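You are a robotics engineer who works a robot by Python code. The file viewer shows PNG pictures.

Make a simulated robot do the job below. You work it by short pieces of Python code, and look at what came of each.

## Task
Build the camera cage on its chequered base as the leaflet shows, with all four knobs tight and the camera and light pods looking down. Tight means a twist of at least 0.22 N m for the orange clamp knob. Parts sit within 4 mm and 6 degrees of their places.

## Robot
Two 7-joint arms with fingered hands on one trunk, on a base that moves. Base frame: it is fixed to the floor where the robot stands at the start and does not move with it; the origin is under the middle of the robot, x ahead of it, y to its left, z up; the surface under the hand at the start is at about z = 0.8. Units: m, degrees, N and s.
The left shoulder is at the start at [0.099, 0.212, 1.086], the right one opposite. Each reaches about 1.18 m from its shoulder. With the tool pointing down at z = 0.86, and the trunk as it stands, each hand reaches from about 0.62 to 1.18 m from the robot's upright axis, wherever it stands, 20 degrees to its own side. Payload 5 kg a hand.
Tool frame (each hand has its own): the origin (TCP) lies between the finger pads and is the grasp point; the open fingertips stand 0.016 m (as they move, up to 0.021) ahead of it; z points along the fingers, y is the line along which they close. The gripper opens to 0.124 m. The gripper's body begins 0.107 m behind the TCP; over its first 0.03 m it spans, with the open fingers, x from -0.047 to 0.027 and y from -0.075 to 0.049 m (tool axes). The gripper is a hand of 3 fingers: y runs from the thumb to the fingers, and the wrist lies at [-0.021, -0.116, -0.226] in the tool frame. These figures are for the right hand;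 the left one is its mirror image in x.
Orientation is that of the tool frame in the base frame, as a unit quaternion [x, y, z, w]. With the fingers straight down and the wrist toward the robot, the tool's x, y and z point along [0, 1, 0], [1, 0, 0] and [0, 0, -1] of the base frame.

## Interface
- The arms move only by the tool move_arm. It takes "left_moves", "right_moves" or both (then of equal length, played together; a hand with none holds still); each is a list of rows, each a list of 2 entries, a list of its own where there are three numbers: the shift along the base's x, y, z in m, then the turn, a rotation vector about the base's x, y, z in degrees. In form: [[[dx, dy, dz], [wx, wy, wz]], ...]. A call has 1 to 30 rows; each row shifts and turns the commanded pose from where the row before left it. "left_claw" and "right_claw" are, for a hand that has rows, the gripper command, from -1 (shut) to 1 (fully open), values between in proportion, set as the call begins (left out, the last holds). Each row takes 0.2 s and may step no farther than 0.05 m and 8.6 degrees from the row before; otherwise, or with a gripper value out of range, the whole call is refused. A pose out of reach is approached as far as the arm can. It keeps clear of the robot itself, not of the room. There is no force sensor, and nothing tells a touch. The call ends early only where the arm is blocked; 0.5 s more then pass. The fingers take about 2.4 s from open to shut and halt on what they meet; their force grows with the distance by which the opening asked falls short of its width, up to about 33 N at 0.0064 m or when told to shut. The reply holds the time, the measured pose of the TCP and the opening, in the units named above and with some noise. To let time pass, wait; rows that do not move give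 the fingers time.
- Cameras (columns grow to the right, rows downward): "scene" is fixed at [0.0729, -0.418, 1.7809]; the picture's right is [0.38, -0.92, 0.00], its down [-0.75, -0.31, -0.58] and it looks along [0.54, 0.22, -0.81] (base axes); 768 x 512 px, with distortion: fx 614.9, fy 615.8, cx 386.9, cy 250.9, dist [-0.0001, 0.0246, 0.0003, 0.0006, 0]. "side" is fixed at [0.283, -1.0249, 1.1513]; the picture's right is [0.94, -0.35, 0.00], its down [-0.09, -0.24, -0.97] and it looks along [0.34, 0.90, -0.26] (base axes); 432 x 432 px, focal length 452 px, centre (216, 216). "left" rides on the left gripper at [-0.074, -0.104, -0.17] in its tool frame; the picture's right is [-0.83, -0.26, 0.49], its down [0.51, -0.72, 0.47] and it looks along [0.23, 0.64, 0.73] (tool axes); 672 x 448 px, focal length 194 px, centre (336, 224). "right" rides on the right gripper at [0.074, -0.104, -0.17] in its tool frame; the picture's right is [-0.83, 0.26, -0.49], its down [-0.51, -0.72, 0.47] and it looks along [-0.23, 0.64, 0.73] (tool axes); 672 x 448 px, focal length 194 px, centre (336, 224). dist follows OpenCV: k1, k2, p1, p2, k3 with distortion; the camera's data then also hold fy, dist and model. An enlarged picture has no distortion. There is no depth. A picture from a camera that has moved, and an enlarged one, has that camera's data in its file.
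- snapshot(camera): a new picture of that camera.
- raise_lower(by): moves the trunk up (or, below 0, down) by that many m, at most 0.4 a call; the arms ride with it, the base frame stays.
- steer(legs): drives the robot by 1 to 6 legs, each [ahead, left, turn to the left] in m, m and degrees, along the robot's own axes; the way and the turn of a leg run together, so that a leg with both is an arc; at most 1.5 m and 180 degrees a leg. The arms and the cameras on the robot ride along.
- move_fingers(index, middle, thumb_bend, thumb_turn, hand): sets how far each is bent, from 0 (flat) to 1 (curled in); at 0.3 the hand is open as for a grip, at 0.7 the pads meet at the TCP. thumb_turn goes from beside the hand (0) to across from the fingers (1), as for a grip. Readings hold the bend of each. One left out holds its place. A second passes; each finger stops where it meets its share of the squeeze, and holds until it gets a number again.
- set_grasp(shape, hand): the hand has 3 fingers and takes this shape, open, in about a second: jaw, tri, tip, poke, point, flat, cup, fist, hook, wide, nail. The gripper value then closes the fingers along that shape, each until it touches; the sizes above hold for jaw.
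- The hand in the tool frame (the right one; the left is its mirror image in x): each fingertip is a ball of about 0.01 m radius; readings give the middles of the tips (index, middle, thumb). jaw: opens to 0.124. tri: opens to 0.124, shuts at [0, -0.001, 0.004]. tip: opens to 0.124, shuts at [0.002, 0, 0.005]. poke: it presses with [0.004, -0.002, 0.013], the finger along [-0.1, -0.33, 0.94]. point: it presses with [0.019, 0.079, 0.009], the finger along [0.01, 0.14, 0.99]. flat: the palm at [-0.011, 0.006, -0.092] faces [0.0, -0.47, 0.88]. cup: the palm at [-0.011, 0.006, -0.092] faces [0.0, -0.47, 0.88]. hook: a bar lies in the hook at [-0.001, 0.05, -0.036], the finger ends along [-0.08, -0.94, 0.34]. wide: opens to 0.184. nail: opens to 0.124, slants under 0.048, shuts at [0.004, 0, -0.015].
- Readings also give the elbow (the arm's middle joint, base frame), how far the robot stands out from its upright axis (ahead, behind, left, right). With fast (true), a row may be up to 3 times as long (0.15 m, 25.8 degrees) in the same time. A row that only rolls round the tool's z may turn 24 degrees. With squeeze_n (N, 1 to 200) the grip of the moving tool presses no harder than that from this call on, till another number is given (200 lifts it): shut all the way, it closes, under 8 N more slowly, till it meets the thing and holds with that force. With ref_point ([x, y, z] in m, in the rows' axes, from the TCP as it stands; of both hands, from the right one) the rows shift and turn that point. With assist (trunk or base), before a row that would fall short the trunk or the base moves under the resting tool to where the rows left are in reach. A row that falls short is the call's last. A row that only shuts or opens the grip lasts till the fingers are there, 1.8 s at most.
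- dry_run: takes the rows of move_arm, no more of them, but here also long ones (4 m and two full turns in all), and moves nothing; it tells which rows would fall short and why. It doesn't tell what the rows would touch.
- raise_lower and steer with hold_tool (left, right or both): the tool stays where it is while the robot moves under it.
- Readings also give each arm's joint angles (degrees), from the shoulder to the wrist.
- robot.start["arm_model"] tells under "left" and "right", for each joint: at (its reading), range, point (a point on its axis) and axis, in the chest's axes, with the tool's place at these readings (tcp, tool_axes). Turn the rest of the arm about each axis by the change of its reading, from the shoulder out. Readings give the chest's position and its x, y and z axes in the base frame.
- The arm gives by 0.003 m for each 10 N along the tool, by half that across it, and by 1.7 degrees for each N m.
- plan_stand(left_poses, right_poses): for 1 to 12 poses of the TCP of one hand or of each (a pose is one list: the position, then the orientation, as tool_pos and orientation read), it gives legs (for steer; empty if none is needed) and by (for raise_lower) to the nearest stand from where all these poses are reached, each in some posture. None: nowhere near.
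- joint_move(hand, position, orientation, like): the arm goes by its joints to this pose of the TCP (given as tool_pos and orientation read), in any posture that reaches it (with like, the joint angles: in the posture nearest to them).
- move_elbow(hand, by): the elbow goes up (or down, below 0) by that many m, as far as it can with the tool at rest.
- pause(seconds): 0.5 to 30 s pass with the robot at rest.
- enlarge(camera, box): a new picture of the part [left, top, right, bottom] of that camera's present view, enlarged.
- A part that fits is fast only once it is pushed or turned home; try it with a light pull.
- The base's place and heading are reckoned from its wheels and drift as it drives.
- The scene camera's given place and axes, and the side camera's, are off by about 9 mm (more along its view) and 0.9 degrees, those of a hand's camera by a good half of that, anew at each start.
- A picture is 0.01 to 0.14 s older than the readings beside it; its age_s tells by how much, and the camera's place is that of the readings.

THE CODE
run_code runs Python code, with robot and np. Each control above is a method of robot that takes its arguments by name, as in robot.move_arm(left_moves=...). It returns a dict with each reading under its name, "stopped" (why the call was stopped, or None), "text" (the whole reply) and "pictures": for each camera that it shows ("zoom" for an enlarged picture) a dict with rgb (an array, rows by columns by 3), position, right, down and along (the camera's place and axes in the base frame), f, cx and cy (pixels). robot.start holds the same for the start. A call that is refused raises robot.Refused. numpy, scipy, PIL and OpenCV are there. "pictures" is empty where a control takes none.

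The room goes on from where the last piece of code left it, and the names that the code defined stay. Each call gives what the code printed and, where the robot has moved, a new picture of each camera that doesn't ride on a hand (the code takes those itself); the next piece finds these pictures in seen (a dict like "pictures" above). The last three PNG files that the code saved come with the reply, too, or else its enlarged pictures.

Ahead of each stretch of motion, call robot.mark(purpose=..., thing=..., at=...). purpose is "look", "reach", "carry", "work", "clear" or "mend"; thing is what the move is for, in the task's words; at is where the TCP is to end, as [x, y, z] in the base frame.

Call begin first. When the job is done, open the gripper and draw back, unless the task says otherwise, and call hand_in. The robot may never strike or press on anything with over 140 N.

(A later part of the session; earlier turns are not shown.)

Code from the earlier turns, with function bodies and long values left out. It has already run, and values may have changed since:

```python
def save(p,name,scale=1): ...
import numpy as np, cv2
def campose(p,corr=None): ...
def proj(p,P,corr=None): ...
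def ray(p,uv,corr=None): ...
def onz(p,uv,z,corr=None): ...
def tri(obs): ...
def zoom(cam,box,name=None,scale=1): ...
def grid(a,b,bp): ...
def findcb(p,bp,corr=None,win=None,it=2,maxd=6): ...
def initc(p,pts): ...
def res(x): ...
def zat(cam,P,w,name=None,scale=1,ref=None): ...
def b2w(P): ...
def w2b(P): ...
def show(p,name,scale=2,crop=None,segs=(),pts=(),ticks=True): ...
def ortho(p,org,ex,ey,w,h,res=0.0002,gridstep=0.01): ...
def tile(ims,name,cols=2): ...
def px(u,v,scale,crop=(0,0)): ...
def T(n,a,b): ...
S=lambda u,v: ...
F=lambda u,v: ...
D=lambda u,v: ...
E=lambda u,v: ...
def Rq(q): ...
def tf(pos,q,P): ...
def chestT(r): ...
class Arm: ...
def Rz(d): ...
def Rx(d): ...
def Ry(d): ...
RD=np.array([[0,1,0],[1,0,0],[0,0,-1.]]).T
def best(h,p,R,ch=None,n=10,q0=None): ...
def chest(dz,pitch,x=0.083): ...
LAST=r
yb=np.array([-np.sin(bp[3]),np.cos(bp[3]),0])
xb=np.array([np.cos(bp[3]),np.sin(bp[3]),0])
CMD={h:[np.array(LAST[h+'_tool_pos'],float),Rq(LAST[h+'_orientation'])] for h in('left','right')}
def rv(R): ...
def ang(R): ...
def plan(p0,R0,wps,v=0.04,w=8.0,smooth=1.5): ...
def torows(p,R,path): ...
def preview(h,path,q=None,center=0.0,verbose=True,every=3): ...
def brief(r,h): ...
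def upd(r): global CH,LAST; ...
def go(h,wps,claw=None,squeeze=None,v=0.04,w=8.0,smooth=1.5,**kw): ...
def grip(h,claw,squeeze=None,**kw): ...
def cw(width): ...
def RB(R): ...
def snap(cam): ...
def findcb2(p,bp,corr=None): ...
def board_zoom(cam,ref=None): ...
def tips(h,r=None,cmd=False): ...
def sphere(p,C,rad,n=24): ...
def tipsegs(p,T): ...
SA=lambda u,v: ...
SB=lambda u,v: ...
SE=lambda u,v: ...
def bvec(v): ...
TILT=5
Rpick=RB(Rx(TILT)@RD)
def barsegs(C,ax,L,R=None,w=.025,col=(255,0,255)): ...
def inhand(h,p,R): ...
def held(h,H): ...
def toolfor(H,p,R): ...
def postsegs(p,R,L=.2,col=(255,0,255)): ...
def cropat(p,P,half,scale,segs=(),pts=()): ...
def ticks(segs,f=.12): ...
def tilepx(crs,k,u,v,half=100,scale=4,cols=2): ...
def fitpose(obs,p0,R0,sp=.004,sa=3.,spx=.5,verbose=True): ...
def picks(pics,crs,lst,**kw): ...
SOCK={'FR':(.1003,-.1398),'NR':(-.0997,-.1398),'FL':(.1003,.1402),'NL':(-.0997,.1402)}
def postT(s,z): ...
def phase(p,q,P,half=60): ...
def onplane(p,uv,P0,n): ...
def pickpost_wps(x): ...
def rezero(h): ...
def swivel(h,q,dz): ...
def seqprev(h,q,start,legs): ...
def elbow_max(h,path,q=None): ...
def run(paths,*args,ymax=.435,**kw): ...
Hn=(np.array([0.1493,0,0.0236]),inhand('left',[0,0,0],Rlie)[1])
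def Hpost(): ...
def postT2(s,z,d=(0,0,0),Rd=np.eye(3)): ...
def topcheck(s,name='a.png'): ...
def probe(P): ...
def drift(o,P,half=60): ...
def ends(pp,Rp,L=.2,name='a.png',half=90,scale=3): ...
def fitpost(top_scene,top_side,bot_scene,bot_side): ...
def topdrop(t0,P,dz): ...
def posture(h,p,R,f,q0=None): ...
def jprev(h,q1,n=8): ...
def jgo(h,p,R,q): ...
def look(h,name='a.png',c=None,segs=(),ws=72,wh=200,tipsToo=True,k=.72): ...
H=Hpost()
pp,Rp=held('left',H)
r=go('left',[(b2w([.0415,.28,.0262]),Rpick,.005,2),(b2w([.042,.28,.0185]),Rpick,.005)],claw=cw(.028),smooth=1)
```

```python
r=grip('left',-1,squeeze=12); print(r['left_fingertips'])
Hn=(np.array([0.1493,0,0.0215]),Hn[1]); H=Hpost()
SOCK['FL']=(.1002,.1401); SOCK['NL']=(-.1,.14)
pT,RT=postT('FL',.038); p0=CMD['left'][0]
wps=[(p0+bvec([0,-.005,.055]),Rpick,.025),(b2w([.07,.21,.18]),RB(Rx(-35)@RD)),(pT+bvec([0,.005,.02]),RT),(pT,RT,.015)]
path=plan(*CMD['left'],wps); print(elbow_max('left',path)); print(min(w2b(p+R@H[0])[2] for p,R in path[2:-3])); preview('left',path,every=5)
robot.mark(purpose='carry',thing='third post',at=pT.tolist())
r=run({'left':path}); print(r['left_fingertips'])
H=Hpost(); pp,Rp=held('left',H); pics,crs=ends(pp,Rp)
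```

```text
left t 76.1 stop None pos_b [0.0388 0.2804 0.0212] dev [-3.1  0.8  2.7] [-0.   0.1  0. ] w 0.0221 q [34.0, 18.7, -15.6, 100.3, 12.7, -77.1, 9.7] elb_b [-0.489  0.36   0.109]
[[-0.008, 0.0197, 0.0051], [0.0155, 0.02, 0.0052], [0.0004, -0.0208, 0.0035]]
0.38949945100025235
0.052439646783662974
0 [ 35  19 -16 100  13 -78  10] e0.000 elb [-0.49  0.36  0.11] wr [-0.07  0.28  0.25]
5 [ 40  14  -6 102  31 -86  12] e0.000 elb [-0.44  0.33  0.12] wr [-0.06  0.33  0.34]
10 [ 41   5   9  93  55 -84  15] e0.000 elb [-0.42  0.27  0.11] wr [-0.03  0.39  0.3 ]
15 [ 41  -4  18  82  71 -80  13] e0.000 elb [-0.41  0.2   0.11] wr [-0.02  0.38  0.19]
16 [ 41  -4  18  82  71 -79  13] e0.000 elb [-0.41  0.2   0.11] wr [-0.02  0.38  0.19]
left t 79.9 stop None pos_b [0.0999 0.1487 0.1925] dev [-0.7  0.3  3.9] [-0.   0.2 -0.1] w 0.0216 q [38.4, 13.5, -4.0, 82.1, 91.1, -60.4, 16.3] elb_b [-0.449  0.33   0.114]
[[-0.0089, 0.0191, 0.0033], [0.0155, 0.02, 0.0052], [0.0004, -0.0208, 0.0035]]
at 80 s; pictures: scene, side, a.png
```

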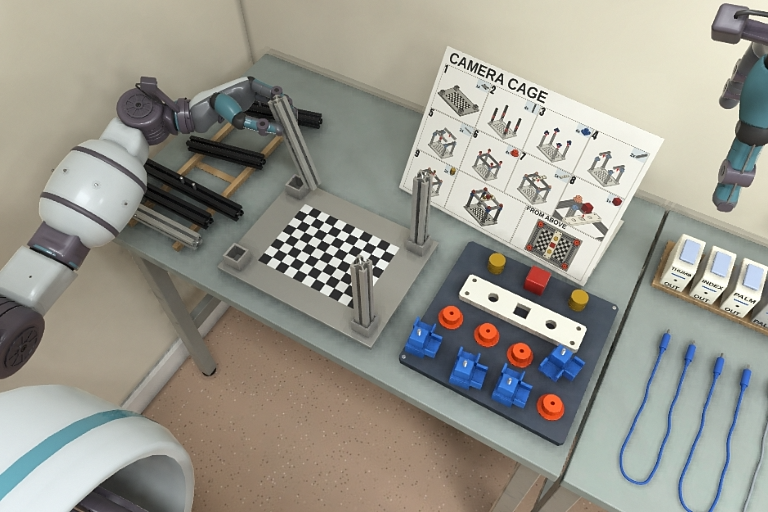

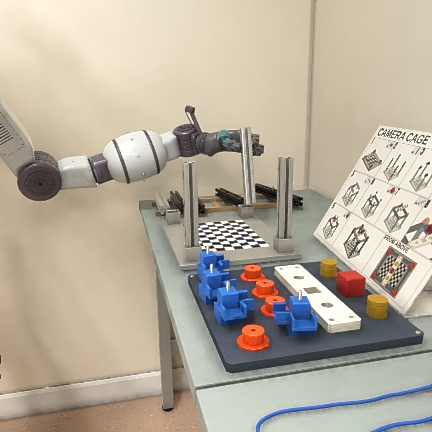

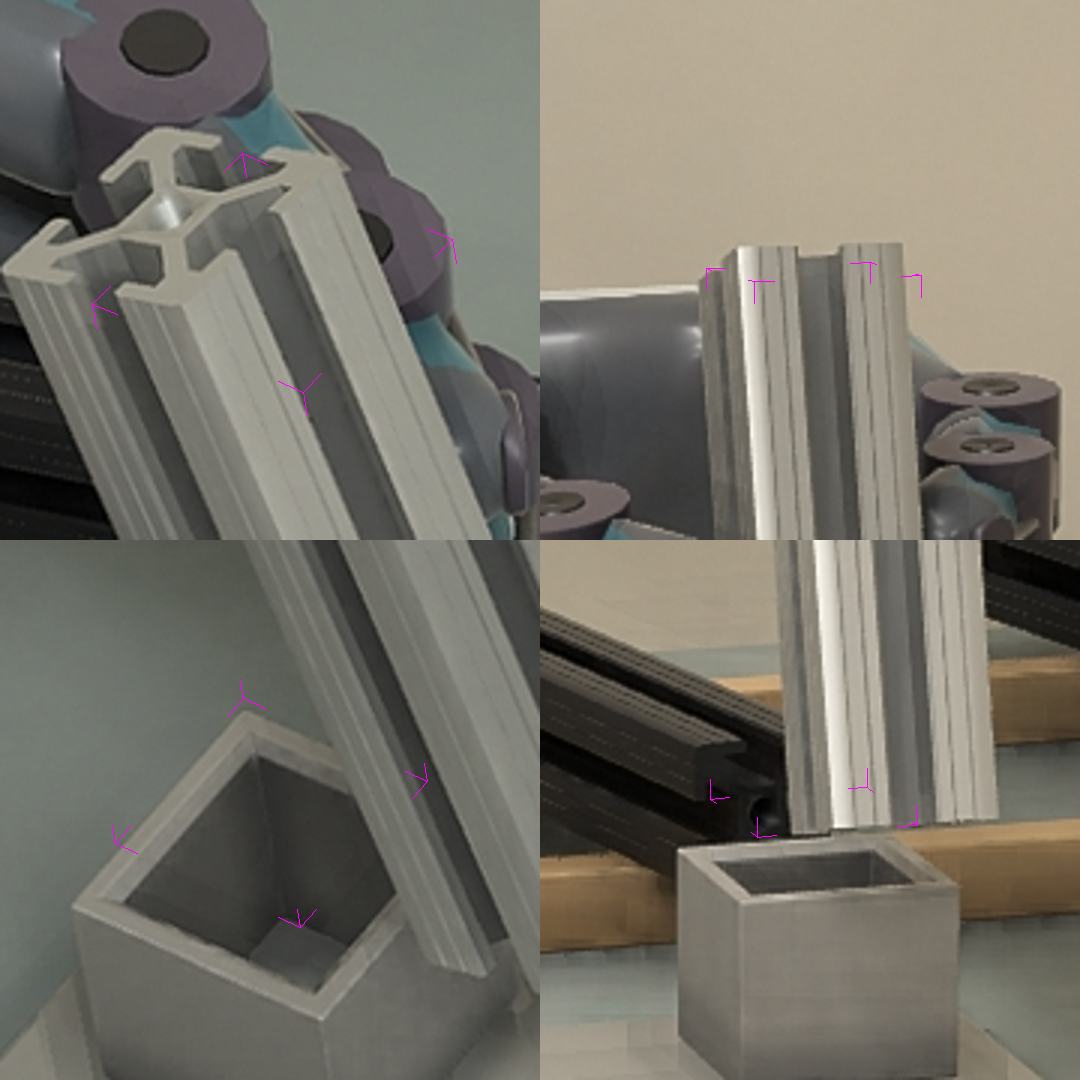

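```python
pt_=CMD['left'][0]; dR=RB(Rx(-13))@RB(np.eye(3)).T
pp=pt_+dR@(pp-pt_); Rp=dR@Rp; pics,crs=ends(pp,Rp)
```

```text
at 80 s; pictures: a.png
```

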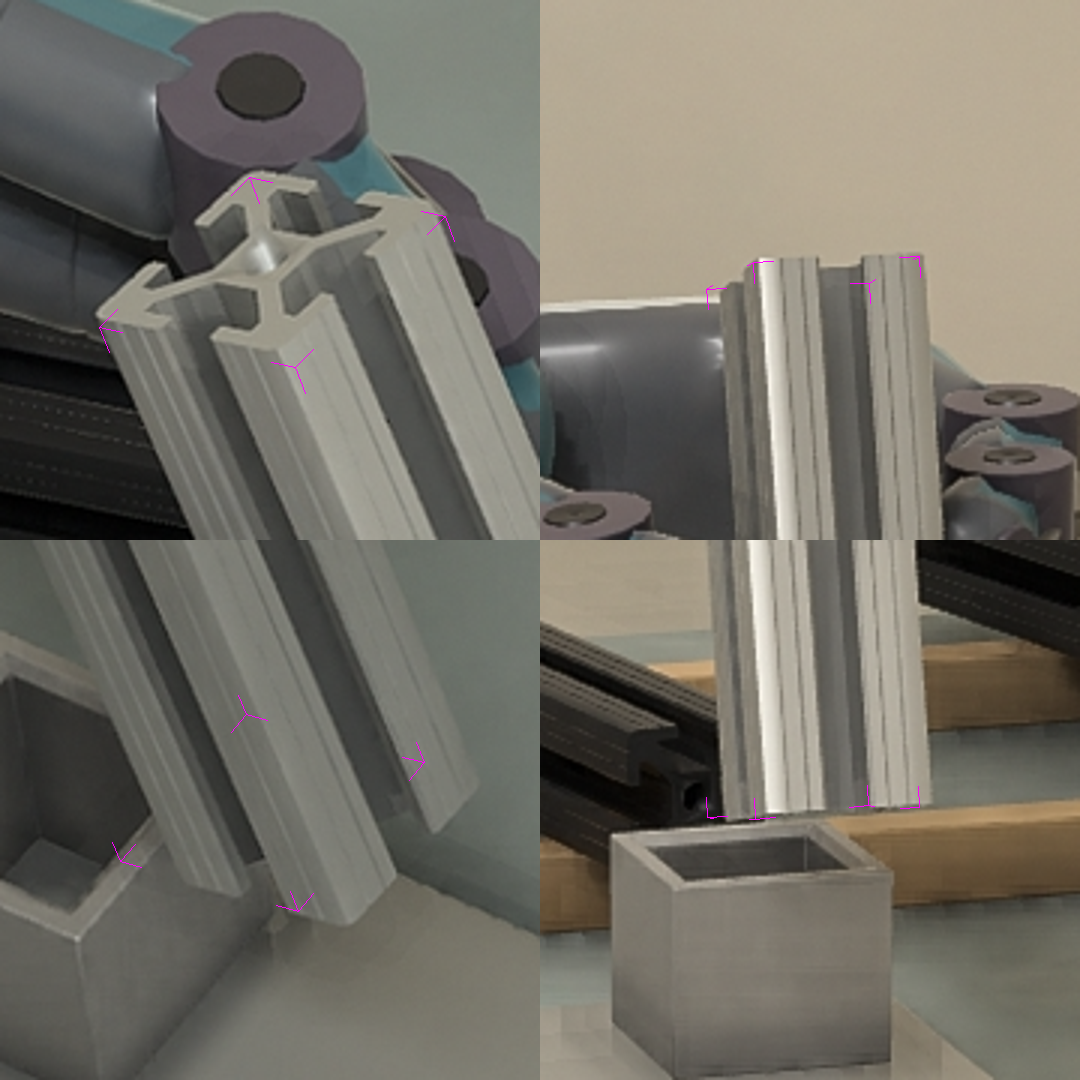

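```python
p1_,R1_=fitpost([(158,329),(212,338),(332,293),(374,252),(375,192),(317,182),(195,220),(152,260)],[(819,256),(862,255)],[(241,895),(293,908),(396,878),(437,835)],[(824,810),(869,808)])
H=inhand('left',p1_,R1_); print(H[0])
robot.mark(purpose='carry',thing='third post',at=postT('FL',0)[0].tolist())
r=go('left',[(*postT('FL',.040),.01),(*postT('FL',.033),.005)],w=4); print(r['left_fingertips'])
pp,Rp=held('left',H); pics,crs=ends(pp,Rp)
```

```text
shift_b mm [-0.47 -8.47  2.22] rot_b [-3.24 -0.13 -3.05] res px [0.9 2.1 0.9 1.6 2.8 1.1 0.9 0.3 1.  0.9 0.7 2.7 1.9 1.1 0.9 0.6]
bottom [0.0995 0.098  0.046 ] top [0.1018 0.1538 0.238 ]
[ 0.1377 -0.0012  0.0628]
left t 81.8 stop None pos_b [0.0969 0.1504 0.1877] dev [-2.1  1.9  3.6] [-0.  -0.  -0.1] w 0.0216 q [38.9, 18.6, -9.4, 90.0, 76.3, -58.0, 23.9] elb_b [-0.456  0.366  0.123]
[[-0.0089, 0.0191, 0.0033], [0.0155, 0.02, 0.0052], [0.0004, -0.0208, 0.0035]]
at 82 s; pictures: scene, side, a.png
```

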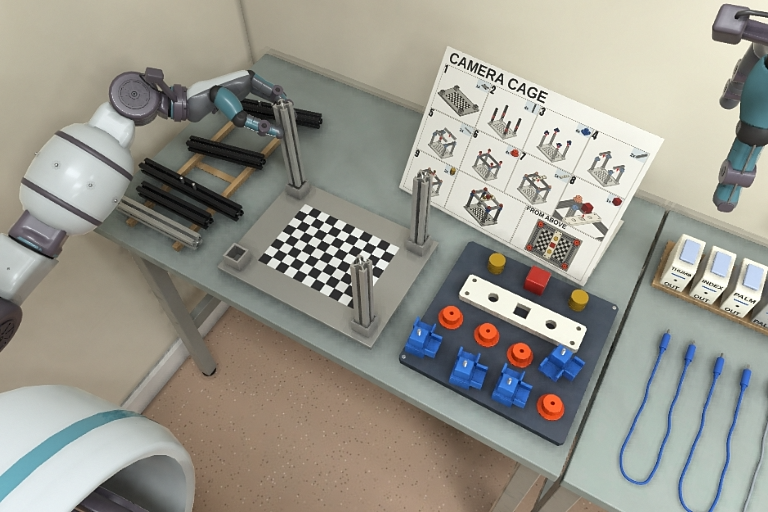

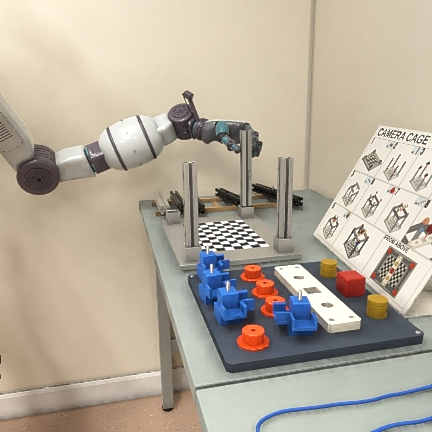

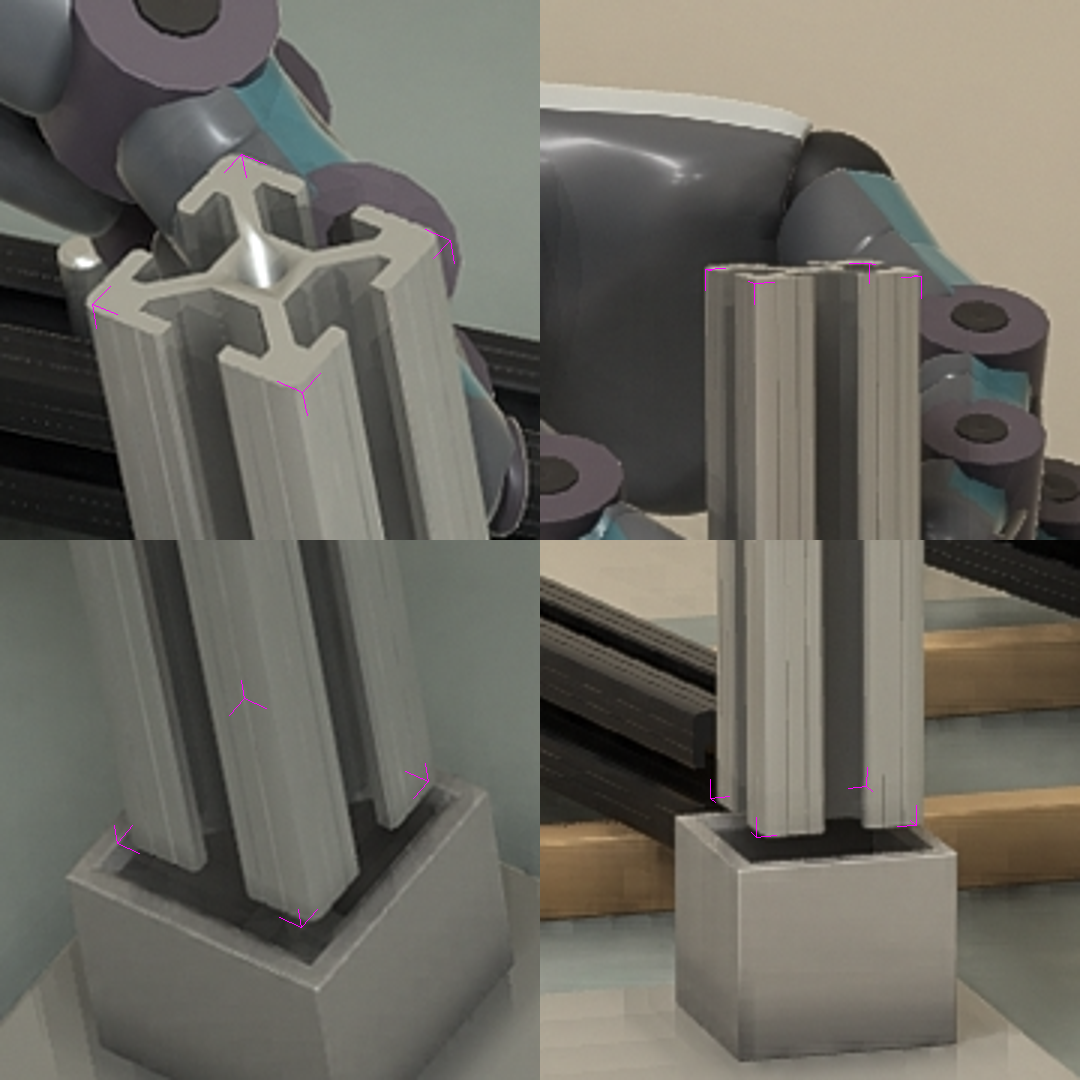

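```python
p1_,R1_=fitpost([(160,336),(218,358),(346,331),(388,289),(368,204),(306,181),(177,206),(134,248)],[(815,277),(858,276)],[(199,872),(252,894),(359,875),(396,831)],[(823,831),(865,828)])
print('socket',[w2b(tri([(pics[2],tilepx(crs,2,*a_,half=90,scale=3)),(pics[3],tilepx(crs,3,*b_,half=90,scale=3))])[0]) for a_,b_ in [((67,878),(676,817)),((316,987),(739,869)),((488,787),(956,851))]])
def insertpost(s):
    global r
    Pt=p1_+R1_[:,2]*.2; t0=zat('side',Pt,72); z0=w2b(p1_)[2]
    r=go('left',[(*postT(s,.0315),.002),(*postT(s,.024),.004)],smooth=1,w=2); d,mx=topdrop(t0,Pt,.024-z0); print(d,mx)
    if d[2]<.024-z0+.0022:
        r=go('left',[(*postT(s,-.0025),.007)]); print(topdrop(t0,Pt,-z0),z0)
H=inhand('left',p1_,R1_); insertpost('FL')
def topcheck(s,name='a.png'):
    p=b2w([*SOCK[s],0]); pics=[zat('scene',p+[0,0,.2],128),zat('side',p+[0,0,.2],72)]
    cr=[cropat(q,p+[0,0,.2],90,3,segs=ticks(postsegs(p,RB(np.eye(3))))) for q in pics]; tile([c[0] for c in cr],name); return pics,[c[1] for c in cr]
pics,crs=topcheck('FL')
```

```text
shift_b mm [ 0.72 -1.25  0.31] rot_b [-0.61 -0.29  0.71] res px [0.7 0.8 1.3 0.6 2.  0.8 0.8 1.5 0.4 0.6 0.6 1.7 2.3 0.6 0.5 0.1]
bottom [0.1009 0.1388 0.0333] top [0.0999 0.141  0.2333]
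socket [array([0.0833, 0.1569, 0.0292]), array([0.0836, 0.1234, 0.0294]), array([0.1176, 0.1232, 0.0297])]
left t 83.0 stop None pos_b [0.0976 0.1491 0.1786] dev [-1.7  0.9  3.7] [-0.1 -0.3 -0. ] w 0.0216 q [38.9, 18.6, -9.6, 89.2, 76.6, -58.1, 22.8] elb_b [-0.456  0.366  0.125]
[-0.0004 -0.     -0.0084] 0.9126046895980835
left t 84.7 stop None pos_b [0.0977 0.1488 0.1533] dev [-1.6  0.6  4.9] [-0.  -0.2 -0. ] w 0.022 q [38.0, 18.0, -9.7, 87.1, 77.4, -57.2, 19.7] elb_b [-0.464  0.358  0.121]
(array([ 0.    ,  0.    , -0.0336]), 0.8768832683563232) 0.033314703368027776
at 85 s; pictures: scene, side, a.png
```

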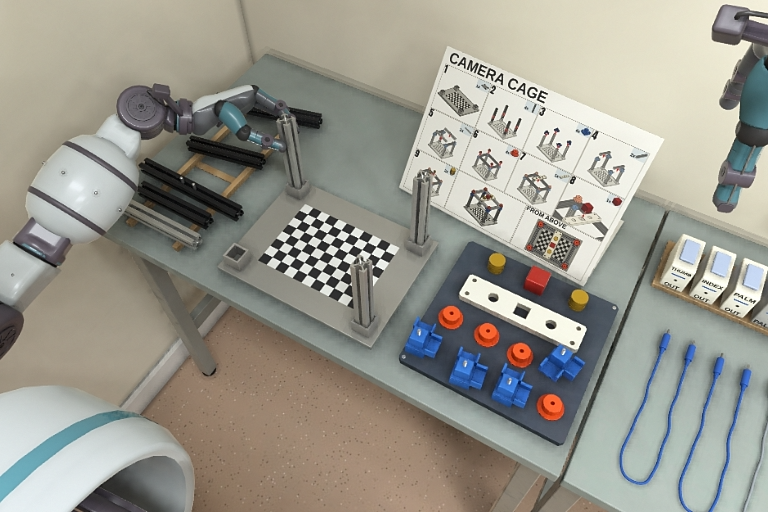

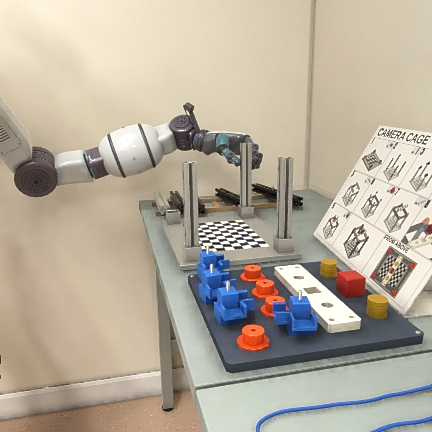

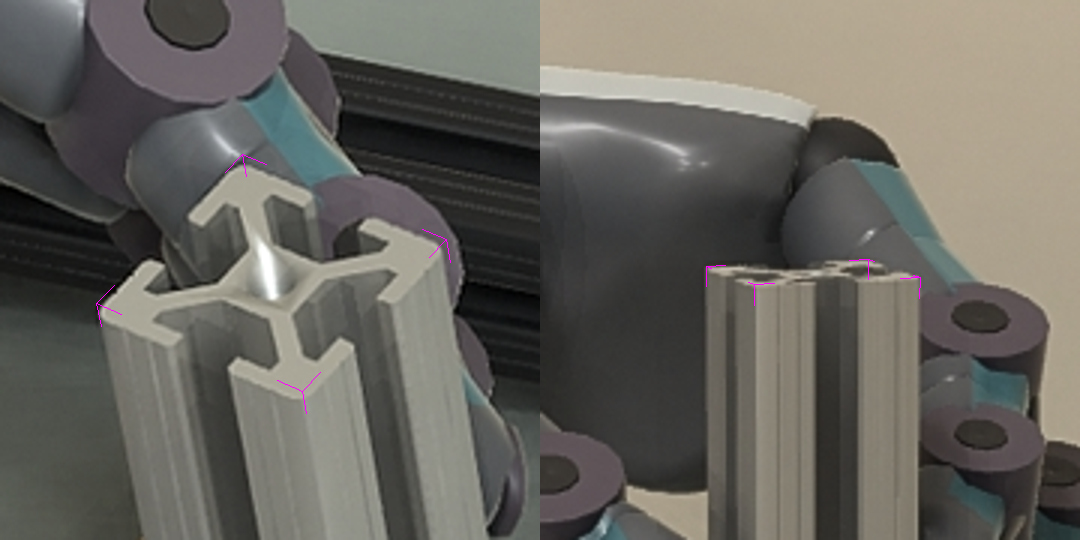

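```python
p0=CMD['left'][0]; pe=p0+bvec([0,.032,.022])
robot.mark(purpose='clear',thing='third post',at=pe.tolist())
r=go('left',[(p0+bvec([0,.002,.002]),None,.003),(pe,None,.025)],claw=cw(.031))
hov=b2w([-.1107,.305,.09]); q1=posture('left',hov,Rpick,lambda e:e[1]-.37); print(np.degrees(q1)); jprev('left',q1,6)
s6=zoom('scene',[105,125,275,255]); ortho(s6,b2w([-.01,.3306,.024]),-yb,xb,.3,.26,.0004).save('a.png')
```

```text
left t 86.7 stop None pos_b [0.0972 0.181  0.1742] dev [-2.1  0.9  3.8] [ 0.1 -0.   0.1] w 0.0309 q [39.1, 20.2, -8.2, 87.4, 79.2, -59.4, 20.3] elb_b [-0.455  0.375  0.134]
[ 20.0999  21.4181  -4.6199 125.3748  15.6246 -89.8037   7.0896]
[0.097 0.18  0.174] elb [-0.46  0.38  0.13] wr [-0.03  0.39  0.24]
[0.055 0.181 0.135] elb [-0.48  0.38  0.12] wr [-0.06  0.37  0.25]
[0.014 0.197 0.104] elb [-0.51  0.38  0.11] wr [-0.1   0.36  0.27]
[-0.025  0.226  0.085] elb [-0.54  0.37  0.1 ] wr [-0.14  0.34  0.28]
[-0.066  0.264  0.08 ] elb [-0.57  0.37  0.09] wr [-0.18  0.32  0.3 ]
[-0.111  0.305  0.09 ] elb [-0.6   0.37  0.09] wr [-0.23  0.31  0.32]
at 87 s; pictures: scene, side, a.png
```

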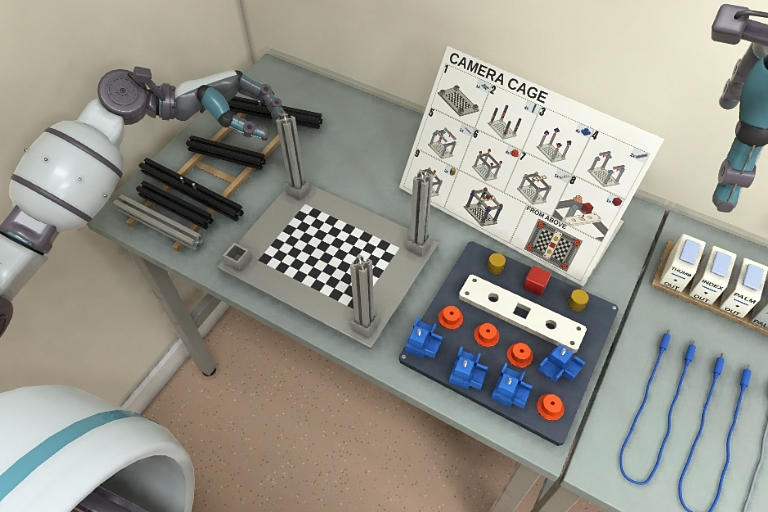

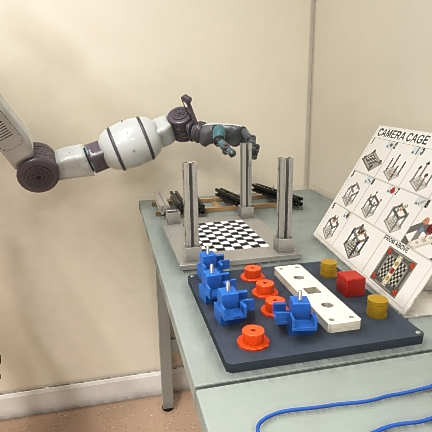

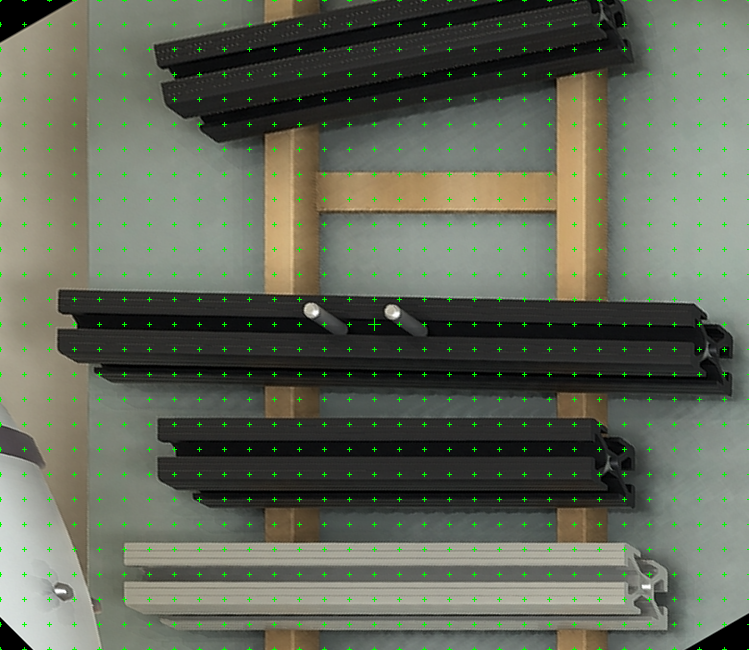

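```python
YP=.305
fin=[(b2w([-.1107,YP,.045]),Rpick,.025),(b2w([-.1107,YP,.030]),Rpick,.008),(b2w([-.1235,YP,.0275]),Rpick,.006),(b2w([-.1235,YP,.0185]),Rpick,.005)]
wps=[(b2w([.05,.22,.15]),RB(Rx(-45)@RD)),(hov,Rpick)]+fin
m=elbow_max('left',plan(*CMD['left'],wps)); print(m)
robot.mark(purpose='reach',thing='fourth post',at=fin[-1][0].tolist())
if m<.425: r=go('left',wps,claw=cw(.0275))
else:
    r=jgo('left',hov,Rpick,q1); r=go('left',fin,claw=cw(.0275),smooth=1.2)
print(r['left_fingertips'])
a,b,e=look('left')
```

```text
0.5353949427126974
left t 89.1 stop None pos_b [-0.1133  0.306   0.0938] dev [-2.5  1.3  3.8] [-0.1 -0.3  0. ] w 0.0308 q [20.1, 22.0, -4.7, 126.0, 16.0, -90.0, 7.6] elb_b [-0.603  0.378  0.09 ]
left t 91.3 stop None pos_b [-0.1247  0.3052  0.0222] dev [-1.2  0.4  3.7] [-0.1 -0.1  0. ] w 0.0279 q [13.9, 21.5, -5.4, 122.3, 13.6, -80.5, 7.0] elb_b [-0.648  0.364  0.08 ]
[[-0.0091, 0.0228, 0.0046], [0.0144, 0.0238, 0.0048], [0.0003, -0.0251, 0.0042]]
at 91 s; pictures: scene, side, a.png
```

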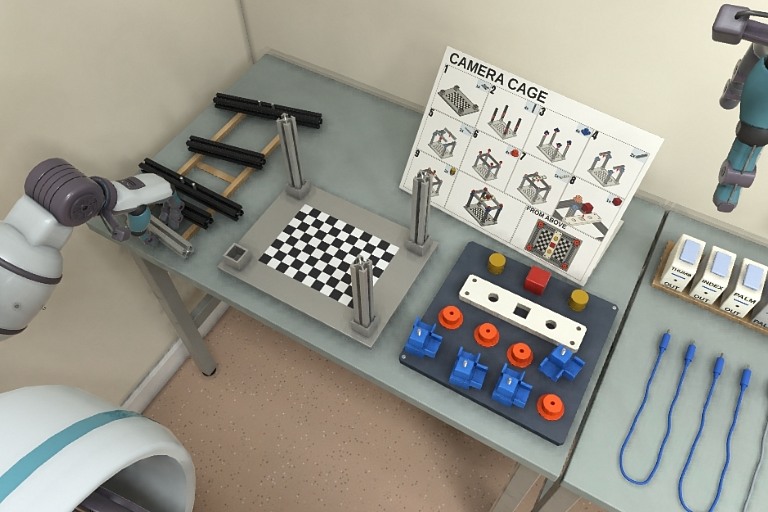

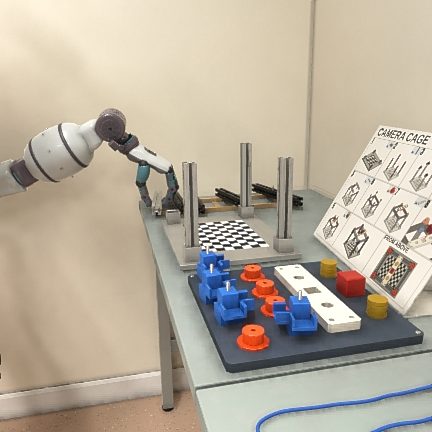

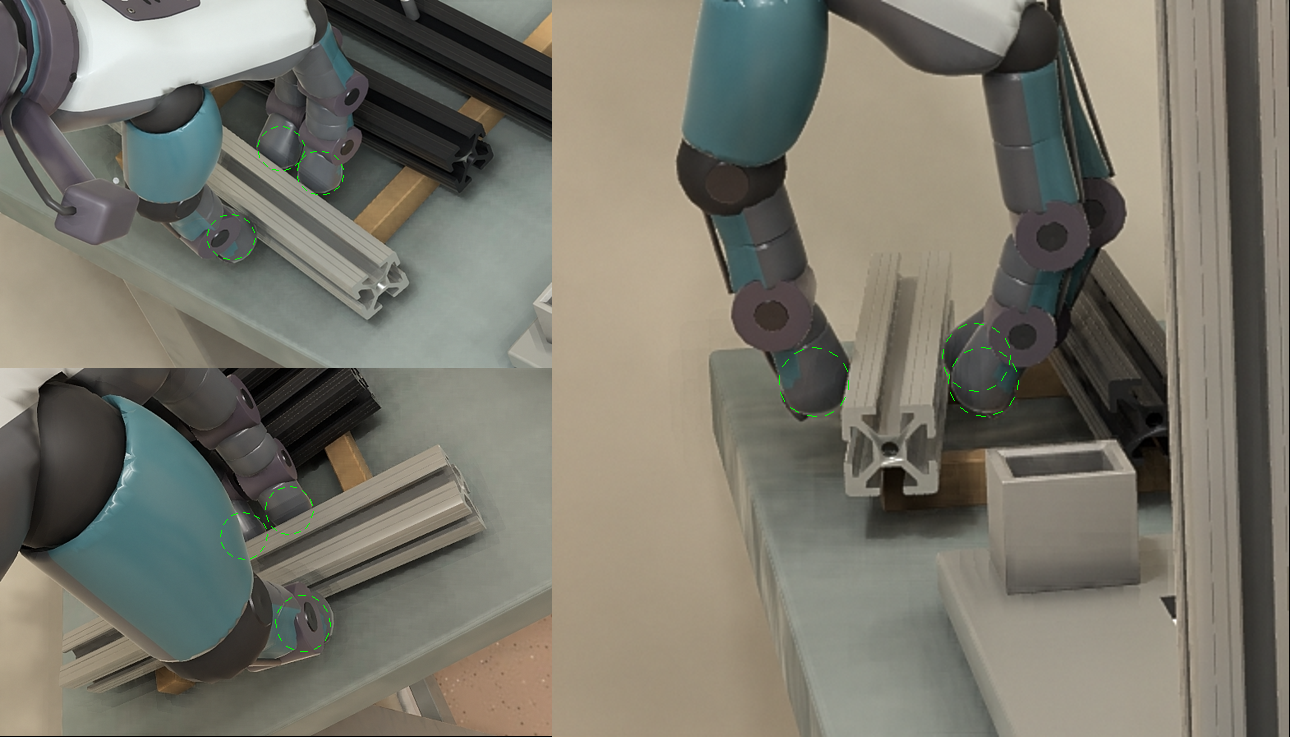

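```python
s6=zoom('scene',[100,165,228,270]); ortho(s6,b2w([-.12,.305,.024]),-yb,xb,.26,.08,.00025).save('a.png')
```

```text
at 91 s; pictures: a.png
```

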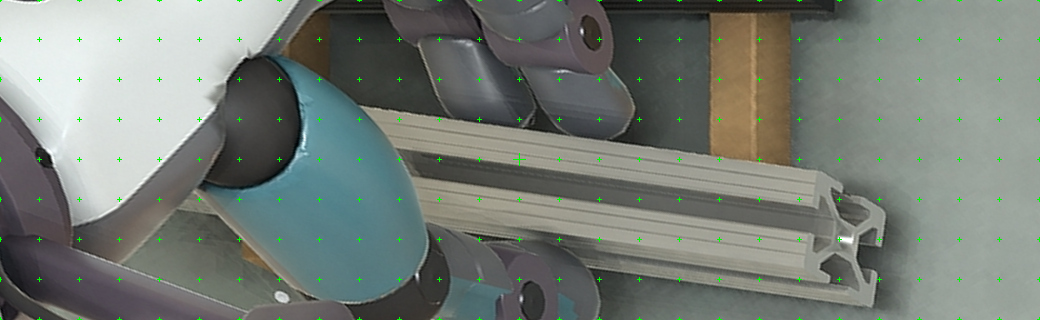

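```python
Rg=RB(Rz(-7.5)@Rx(TILT)@RD)
r=go('left',[(b2w([-.1245,YP,.0185]),Rg)],smooth=1)
r=grip('left',-1,squeeze=16); print(r['left_fingertips'])
Hn=(np.array([0.125,0,0.0195]),Hn[1]); H=Hpost()
pT,RT=postT('NL',.038); p0=CMD['left'][0]
wps=[(p0+bvec([0,-.005,.055]),Rg,.025),(b2w([-.11,.22,.16]),RB(Rx(-35)@RD)),(pT+bvec([0,.005,.02]),RT),(pT,RT,.015)]
path=plan(*CMD['left'],wps); print(elbow_max('left',path)); print(min(w2b(p+R@H[0])[2] for p,R in path[2:-3])); preview('left',path,every=5)
robot.mark(purpose='carry',thing='fourth post',at=pT.tolist())
r=run({'left':path}); print(r['left_fingertips'])
H=Hpost(); pp,Rp=held('left',H); pics,crs=ends(pp,Rp)
```

```text
left t 92.2 stop None pos_b [-0.1264  0.3072  0.0227] dev [-1.6  2.4  4.2] [ 0.3 -0.1  0.3] w 0.0278 q [14.0, 24.5, -5.5, 121.8, 19.9, -78.4, 1.8] elb_b [-0.648  0.388  0.09 ]
left t 93.3 stop None pos_b [-0.1266  0.3069  0.0228] dev [-1.8  2.1  4.3] [ 0.2 -0.1  0.3] w 0.0227 q [14.0, 24.4, -5.5, 121.8, 20.0, -78.4, 1.8] elb_b [-0.65   0.388  0.088]
[[-0.0085, 0.0189, 0.0047], [0.016, 0.0203, 0.0035], [-0.0002, -0.0206, 0.0024]]
0.39377281890756666
0.05290019423974657
0 [ 15  24  -6 122  20 -79   2] e0.000 elb [-0.65  0.39  0.09] wr [-0.24  0.32  0.25]
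5 [ 20  19   3 125  38 -90  11] e0.000 elb [-0.6   0.36  0.08] wr [-0.23  0.35  0.33]
10 [ 20   6  15 118  61 -88  18] e0.000 elb [-0.58  0.26  0.06] wr [-0.22  0.39  0.28]
15 [ 18  -5  20 109  78 -84  17] e0.000 elb [-0.59  0.17  0.05] wr [-0.22  0.38  0.17]
16 [ 18  -5  20 109  78 -84  17] e0.000 elb [-0.59  0.17  0.05] wr [-0.22  0.38  0.16]
left t 97.2 stop None pos_b [-0.1028  0.1473  0.1681] dev [-3.5 -0.8  3.9] [0.1 0.1 0.2] w 0.0213 q [13.4, 13.6, 5.2, 109.4, 90.1, -63.4, 19.6] elb_b [-0.646  0.309  0.064]
[[-0.0085, 0.0189, 0.0047], [0.0154, 0.0197, 0.0051], [-0.0002, -0.0206, 0.0024]]
at 97 s; pictures: scene, side, a.png
```

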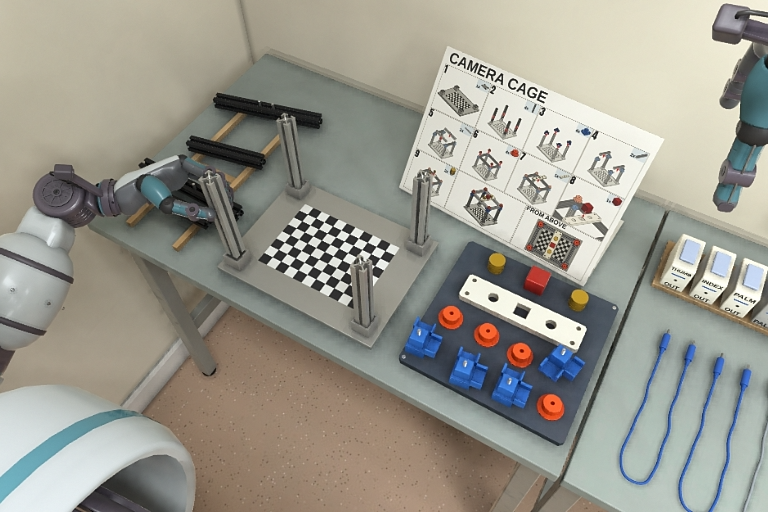

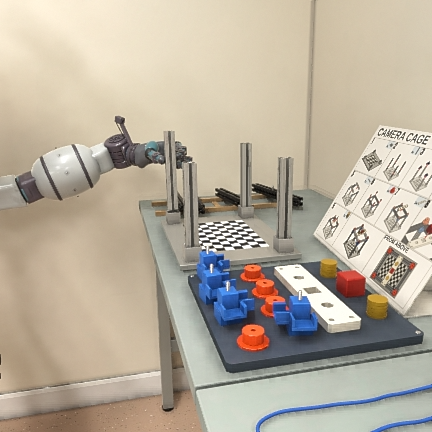

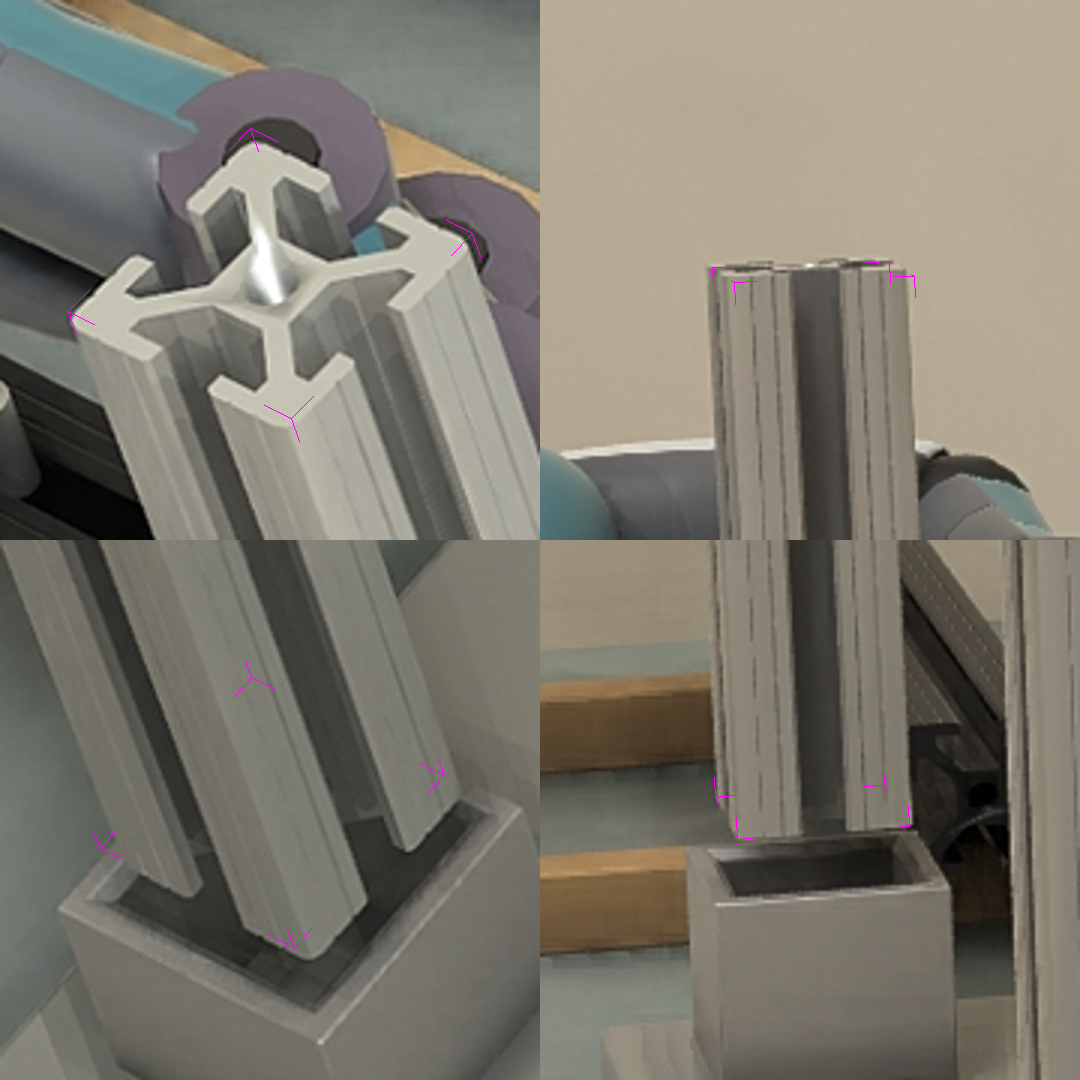

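```python
p1_,R1_=fitpost([(150,363),(208,391),(354,359),(401,313),(391,205),(331,179),(186,207),(138,253)],[(790,272),(839,270)],[(191,899),(242,925),(368,904),(412,855)],[(801,835),(847,832)])
print('socket',[w2b(tri([(pics[2],tilepx(crs,2,*a_,half=90,scale=3)),(pics[3],tilepx(crs,3,*b_,half=90,scale=3))])[0]) for a_,b_ in [((320,1042),(718,905)),((521,808),(948,888))]])
H=inhand('left',p1_,R1_)
def insertpost(s):
    global r
    Pt=p1_+R1_[:,2]*.2; t0=zat('side',Pt,72); z0=w2b(p1_)[2]
    r=go('left',[(*postT(s,.033),.003),(*postT(s,.024),.004)],smooth=1,w=2); d,mx=topdrop(t0,Pt,.024-z0); print(d,mx)
    if d[2]<.024-z0+.0022:
        r=go('left',[(*postT(s,-.0025),.007)]); print(topdrop(t0,Pt,-z0),z0)
robot.mark(purpose='carry',thing='fourth post',at=postT('NL',0)[0].tolist())
insertpost('NL'); pics,crs=topcheck('NL')
```

```text
shift_b mm [-0.68 -3.57  0.81] rot_b [-0.62 -0.24 -0.82] res px [0.4 0.9 1.2 1.1 0.2 1.2 0.4 0.3 0.9 1.2 0.7 0.1 2.1 0.7 0.7 1.3]
bottom [-0.1008  0.1364  0.0388] top [-0.1016  0.1386  0.2388]
socket [array([-0.1166,  0.1231,  0.0295]), array([-0.083 ,  0.1231,  0.0295])]
left t 98.6 stop None pos_b [-0.1021  0.1502  0.155 ] dev [-3.9 -0.   5.5] [-0.2  0.  -0.1] w 0.0204 q [13.1, 13.4, 5.3, 108.3, 90.1, -63.0, 18.2] elb_b [-0.649  0.307  0.06 ]
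[ 0.0001  0.     -0.0091] 0.9438279271125793
at 99 s; pictures: scene, side, a.png
```

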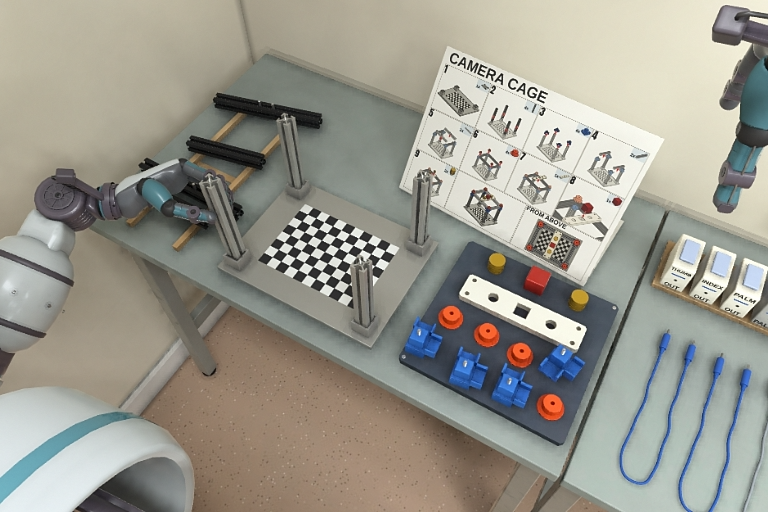

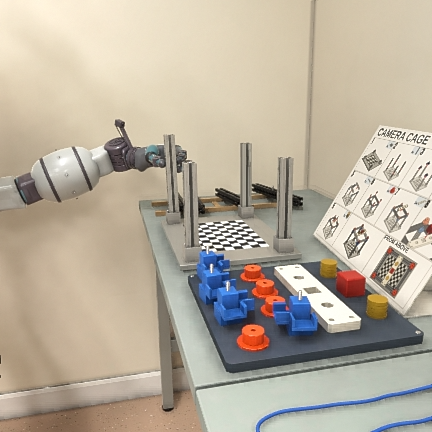

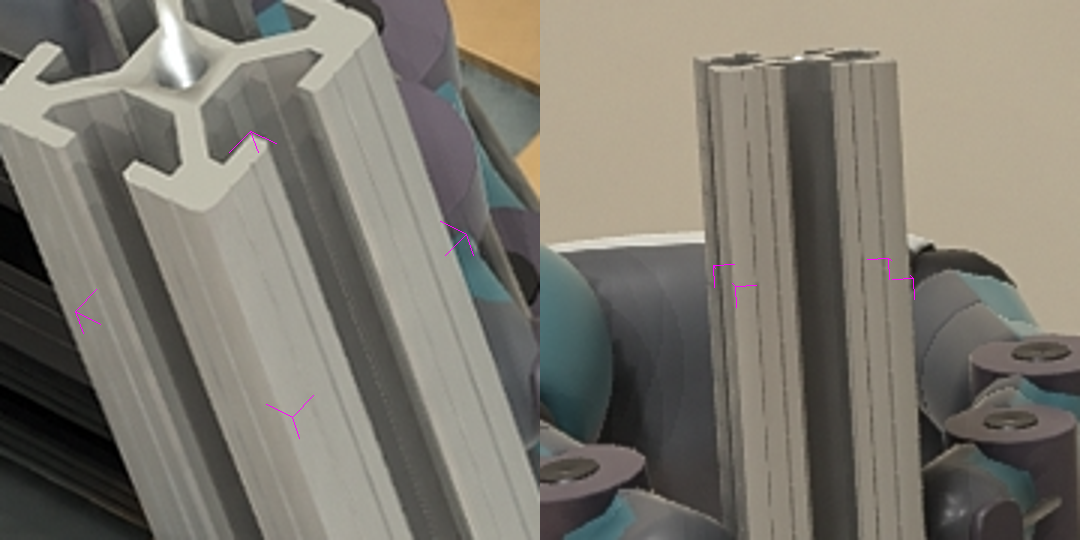

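```python
print(LAST['left_fingertips'])
pp=b2w([*SOCK['NL'],.0297]); Rp=RB(np.eye(3)); pics,crs=ends(pp,Rp)
im,cr=cropat(pics[2],pp,70,7); im2,_=cropat(pics[3],pp,70,7); tile([im,im2],'b.png')
```

```text
[[-0.0085, 0.0189, 0.0047], [0.015, 0.0198, 0.0047], [-0.002, -0.0215, 0.0034]]
at 99 s; pictures: a.png, b.png
```

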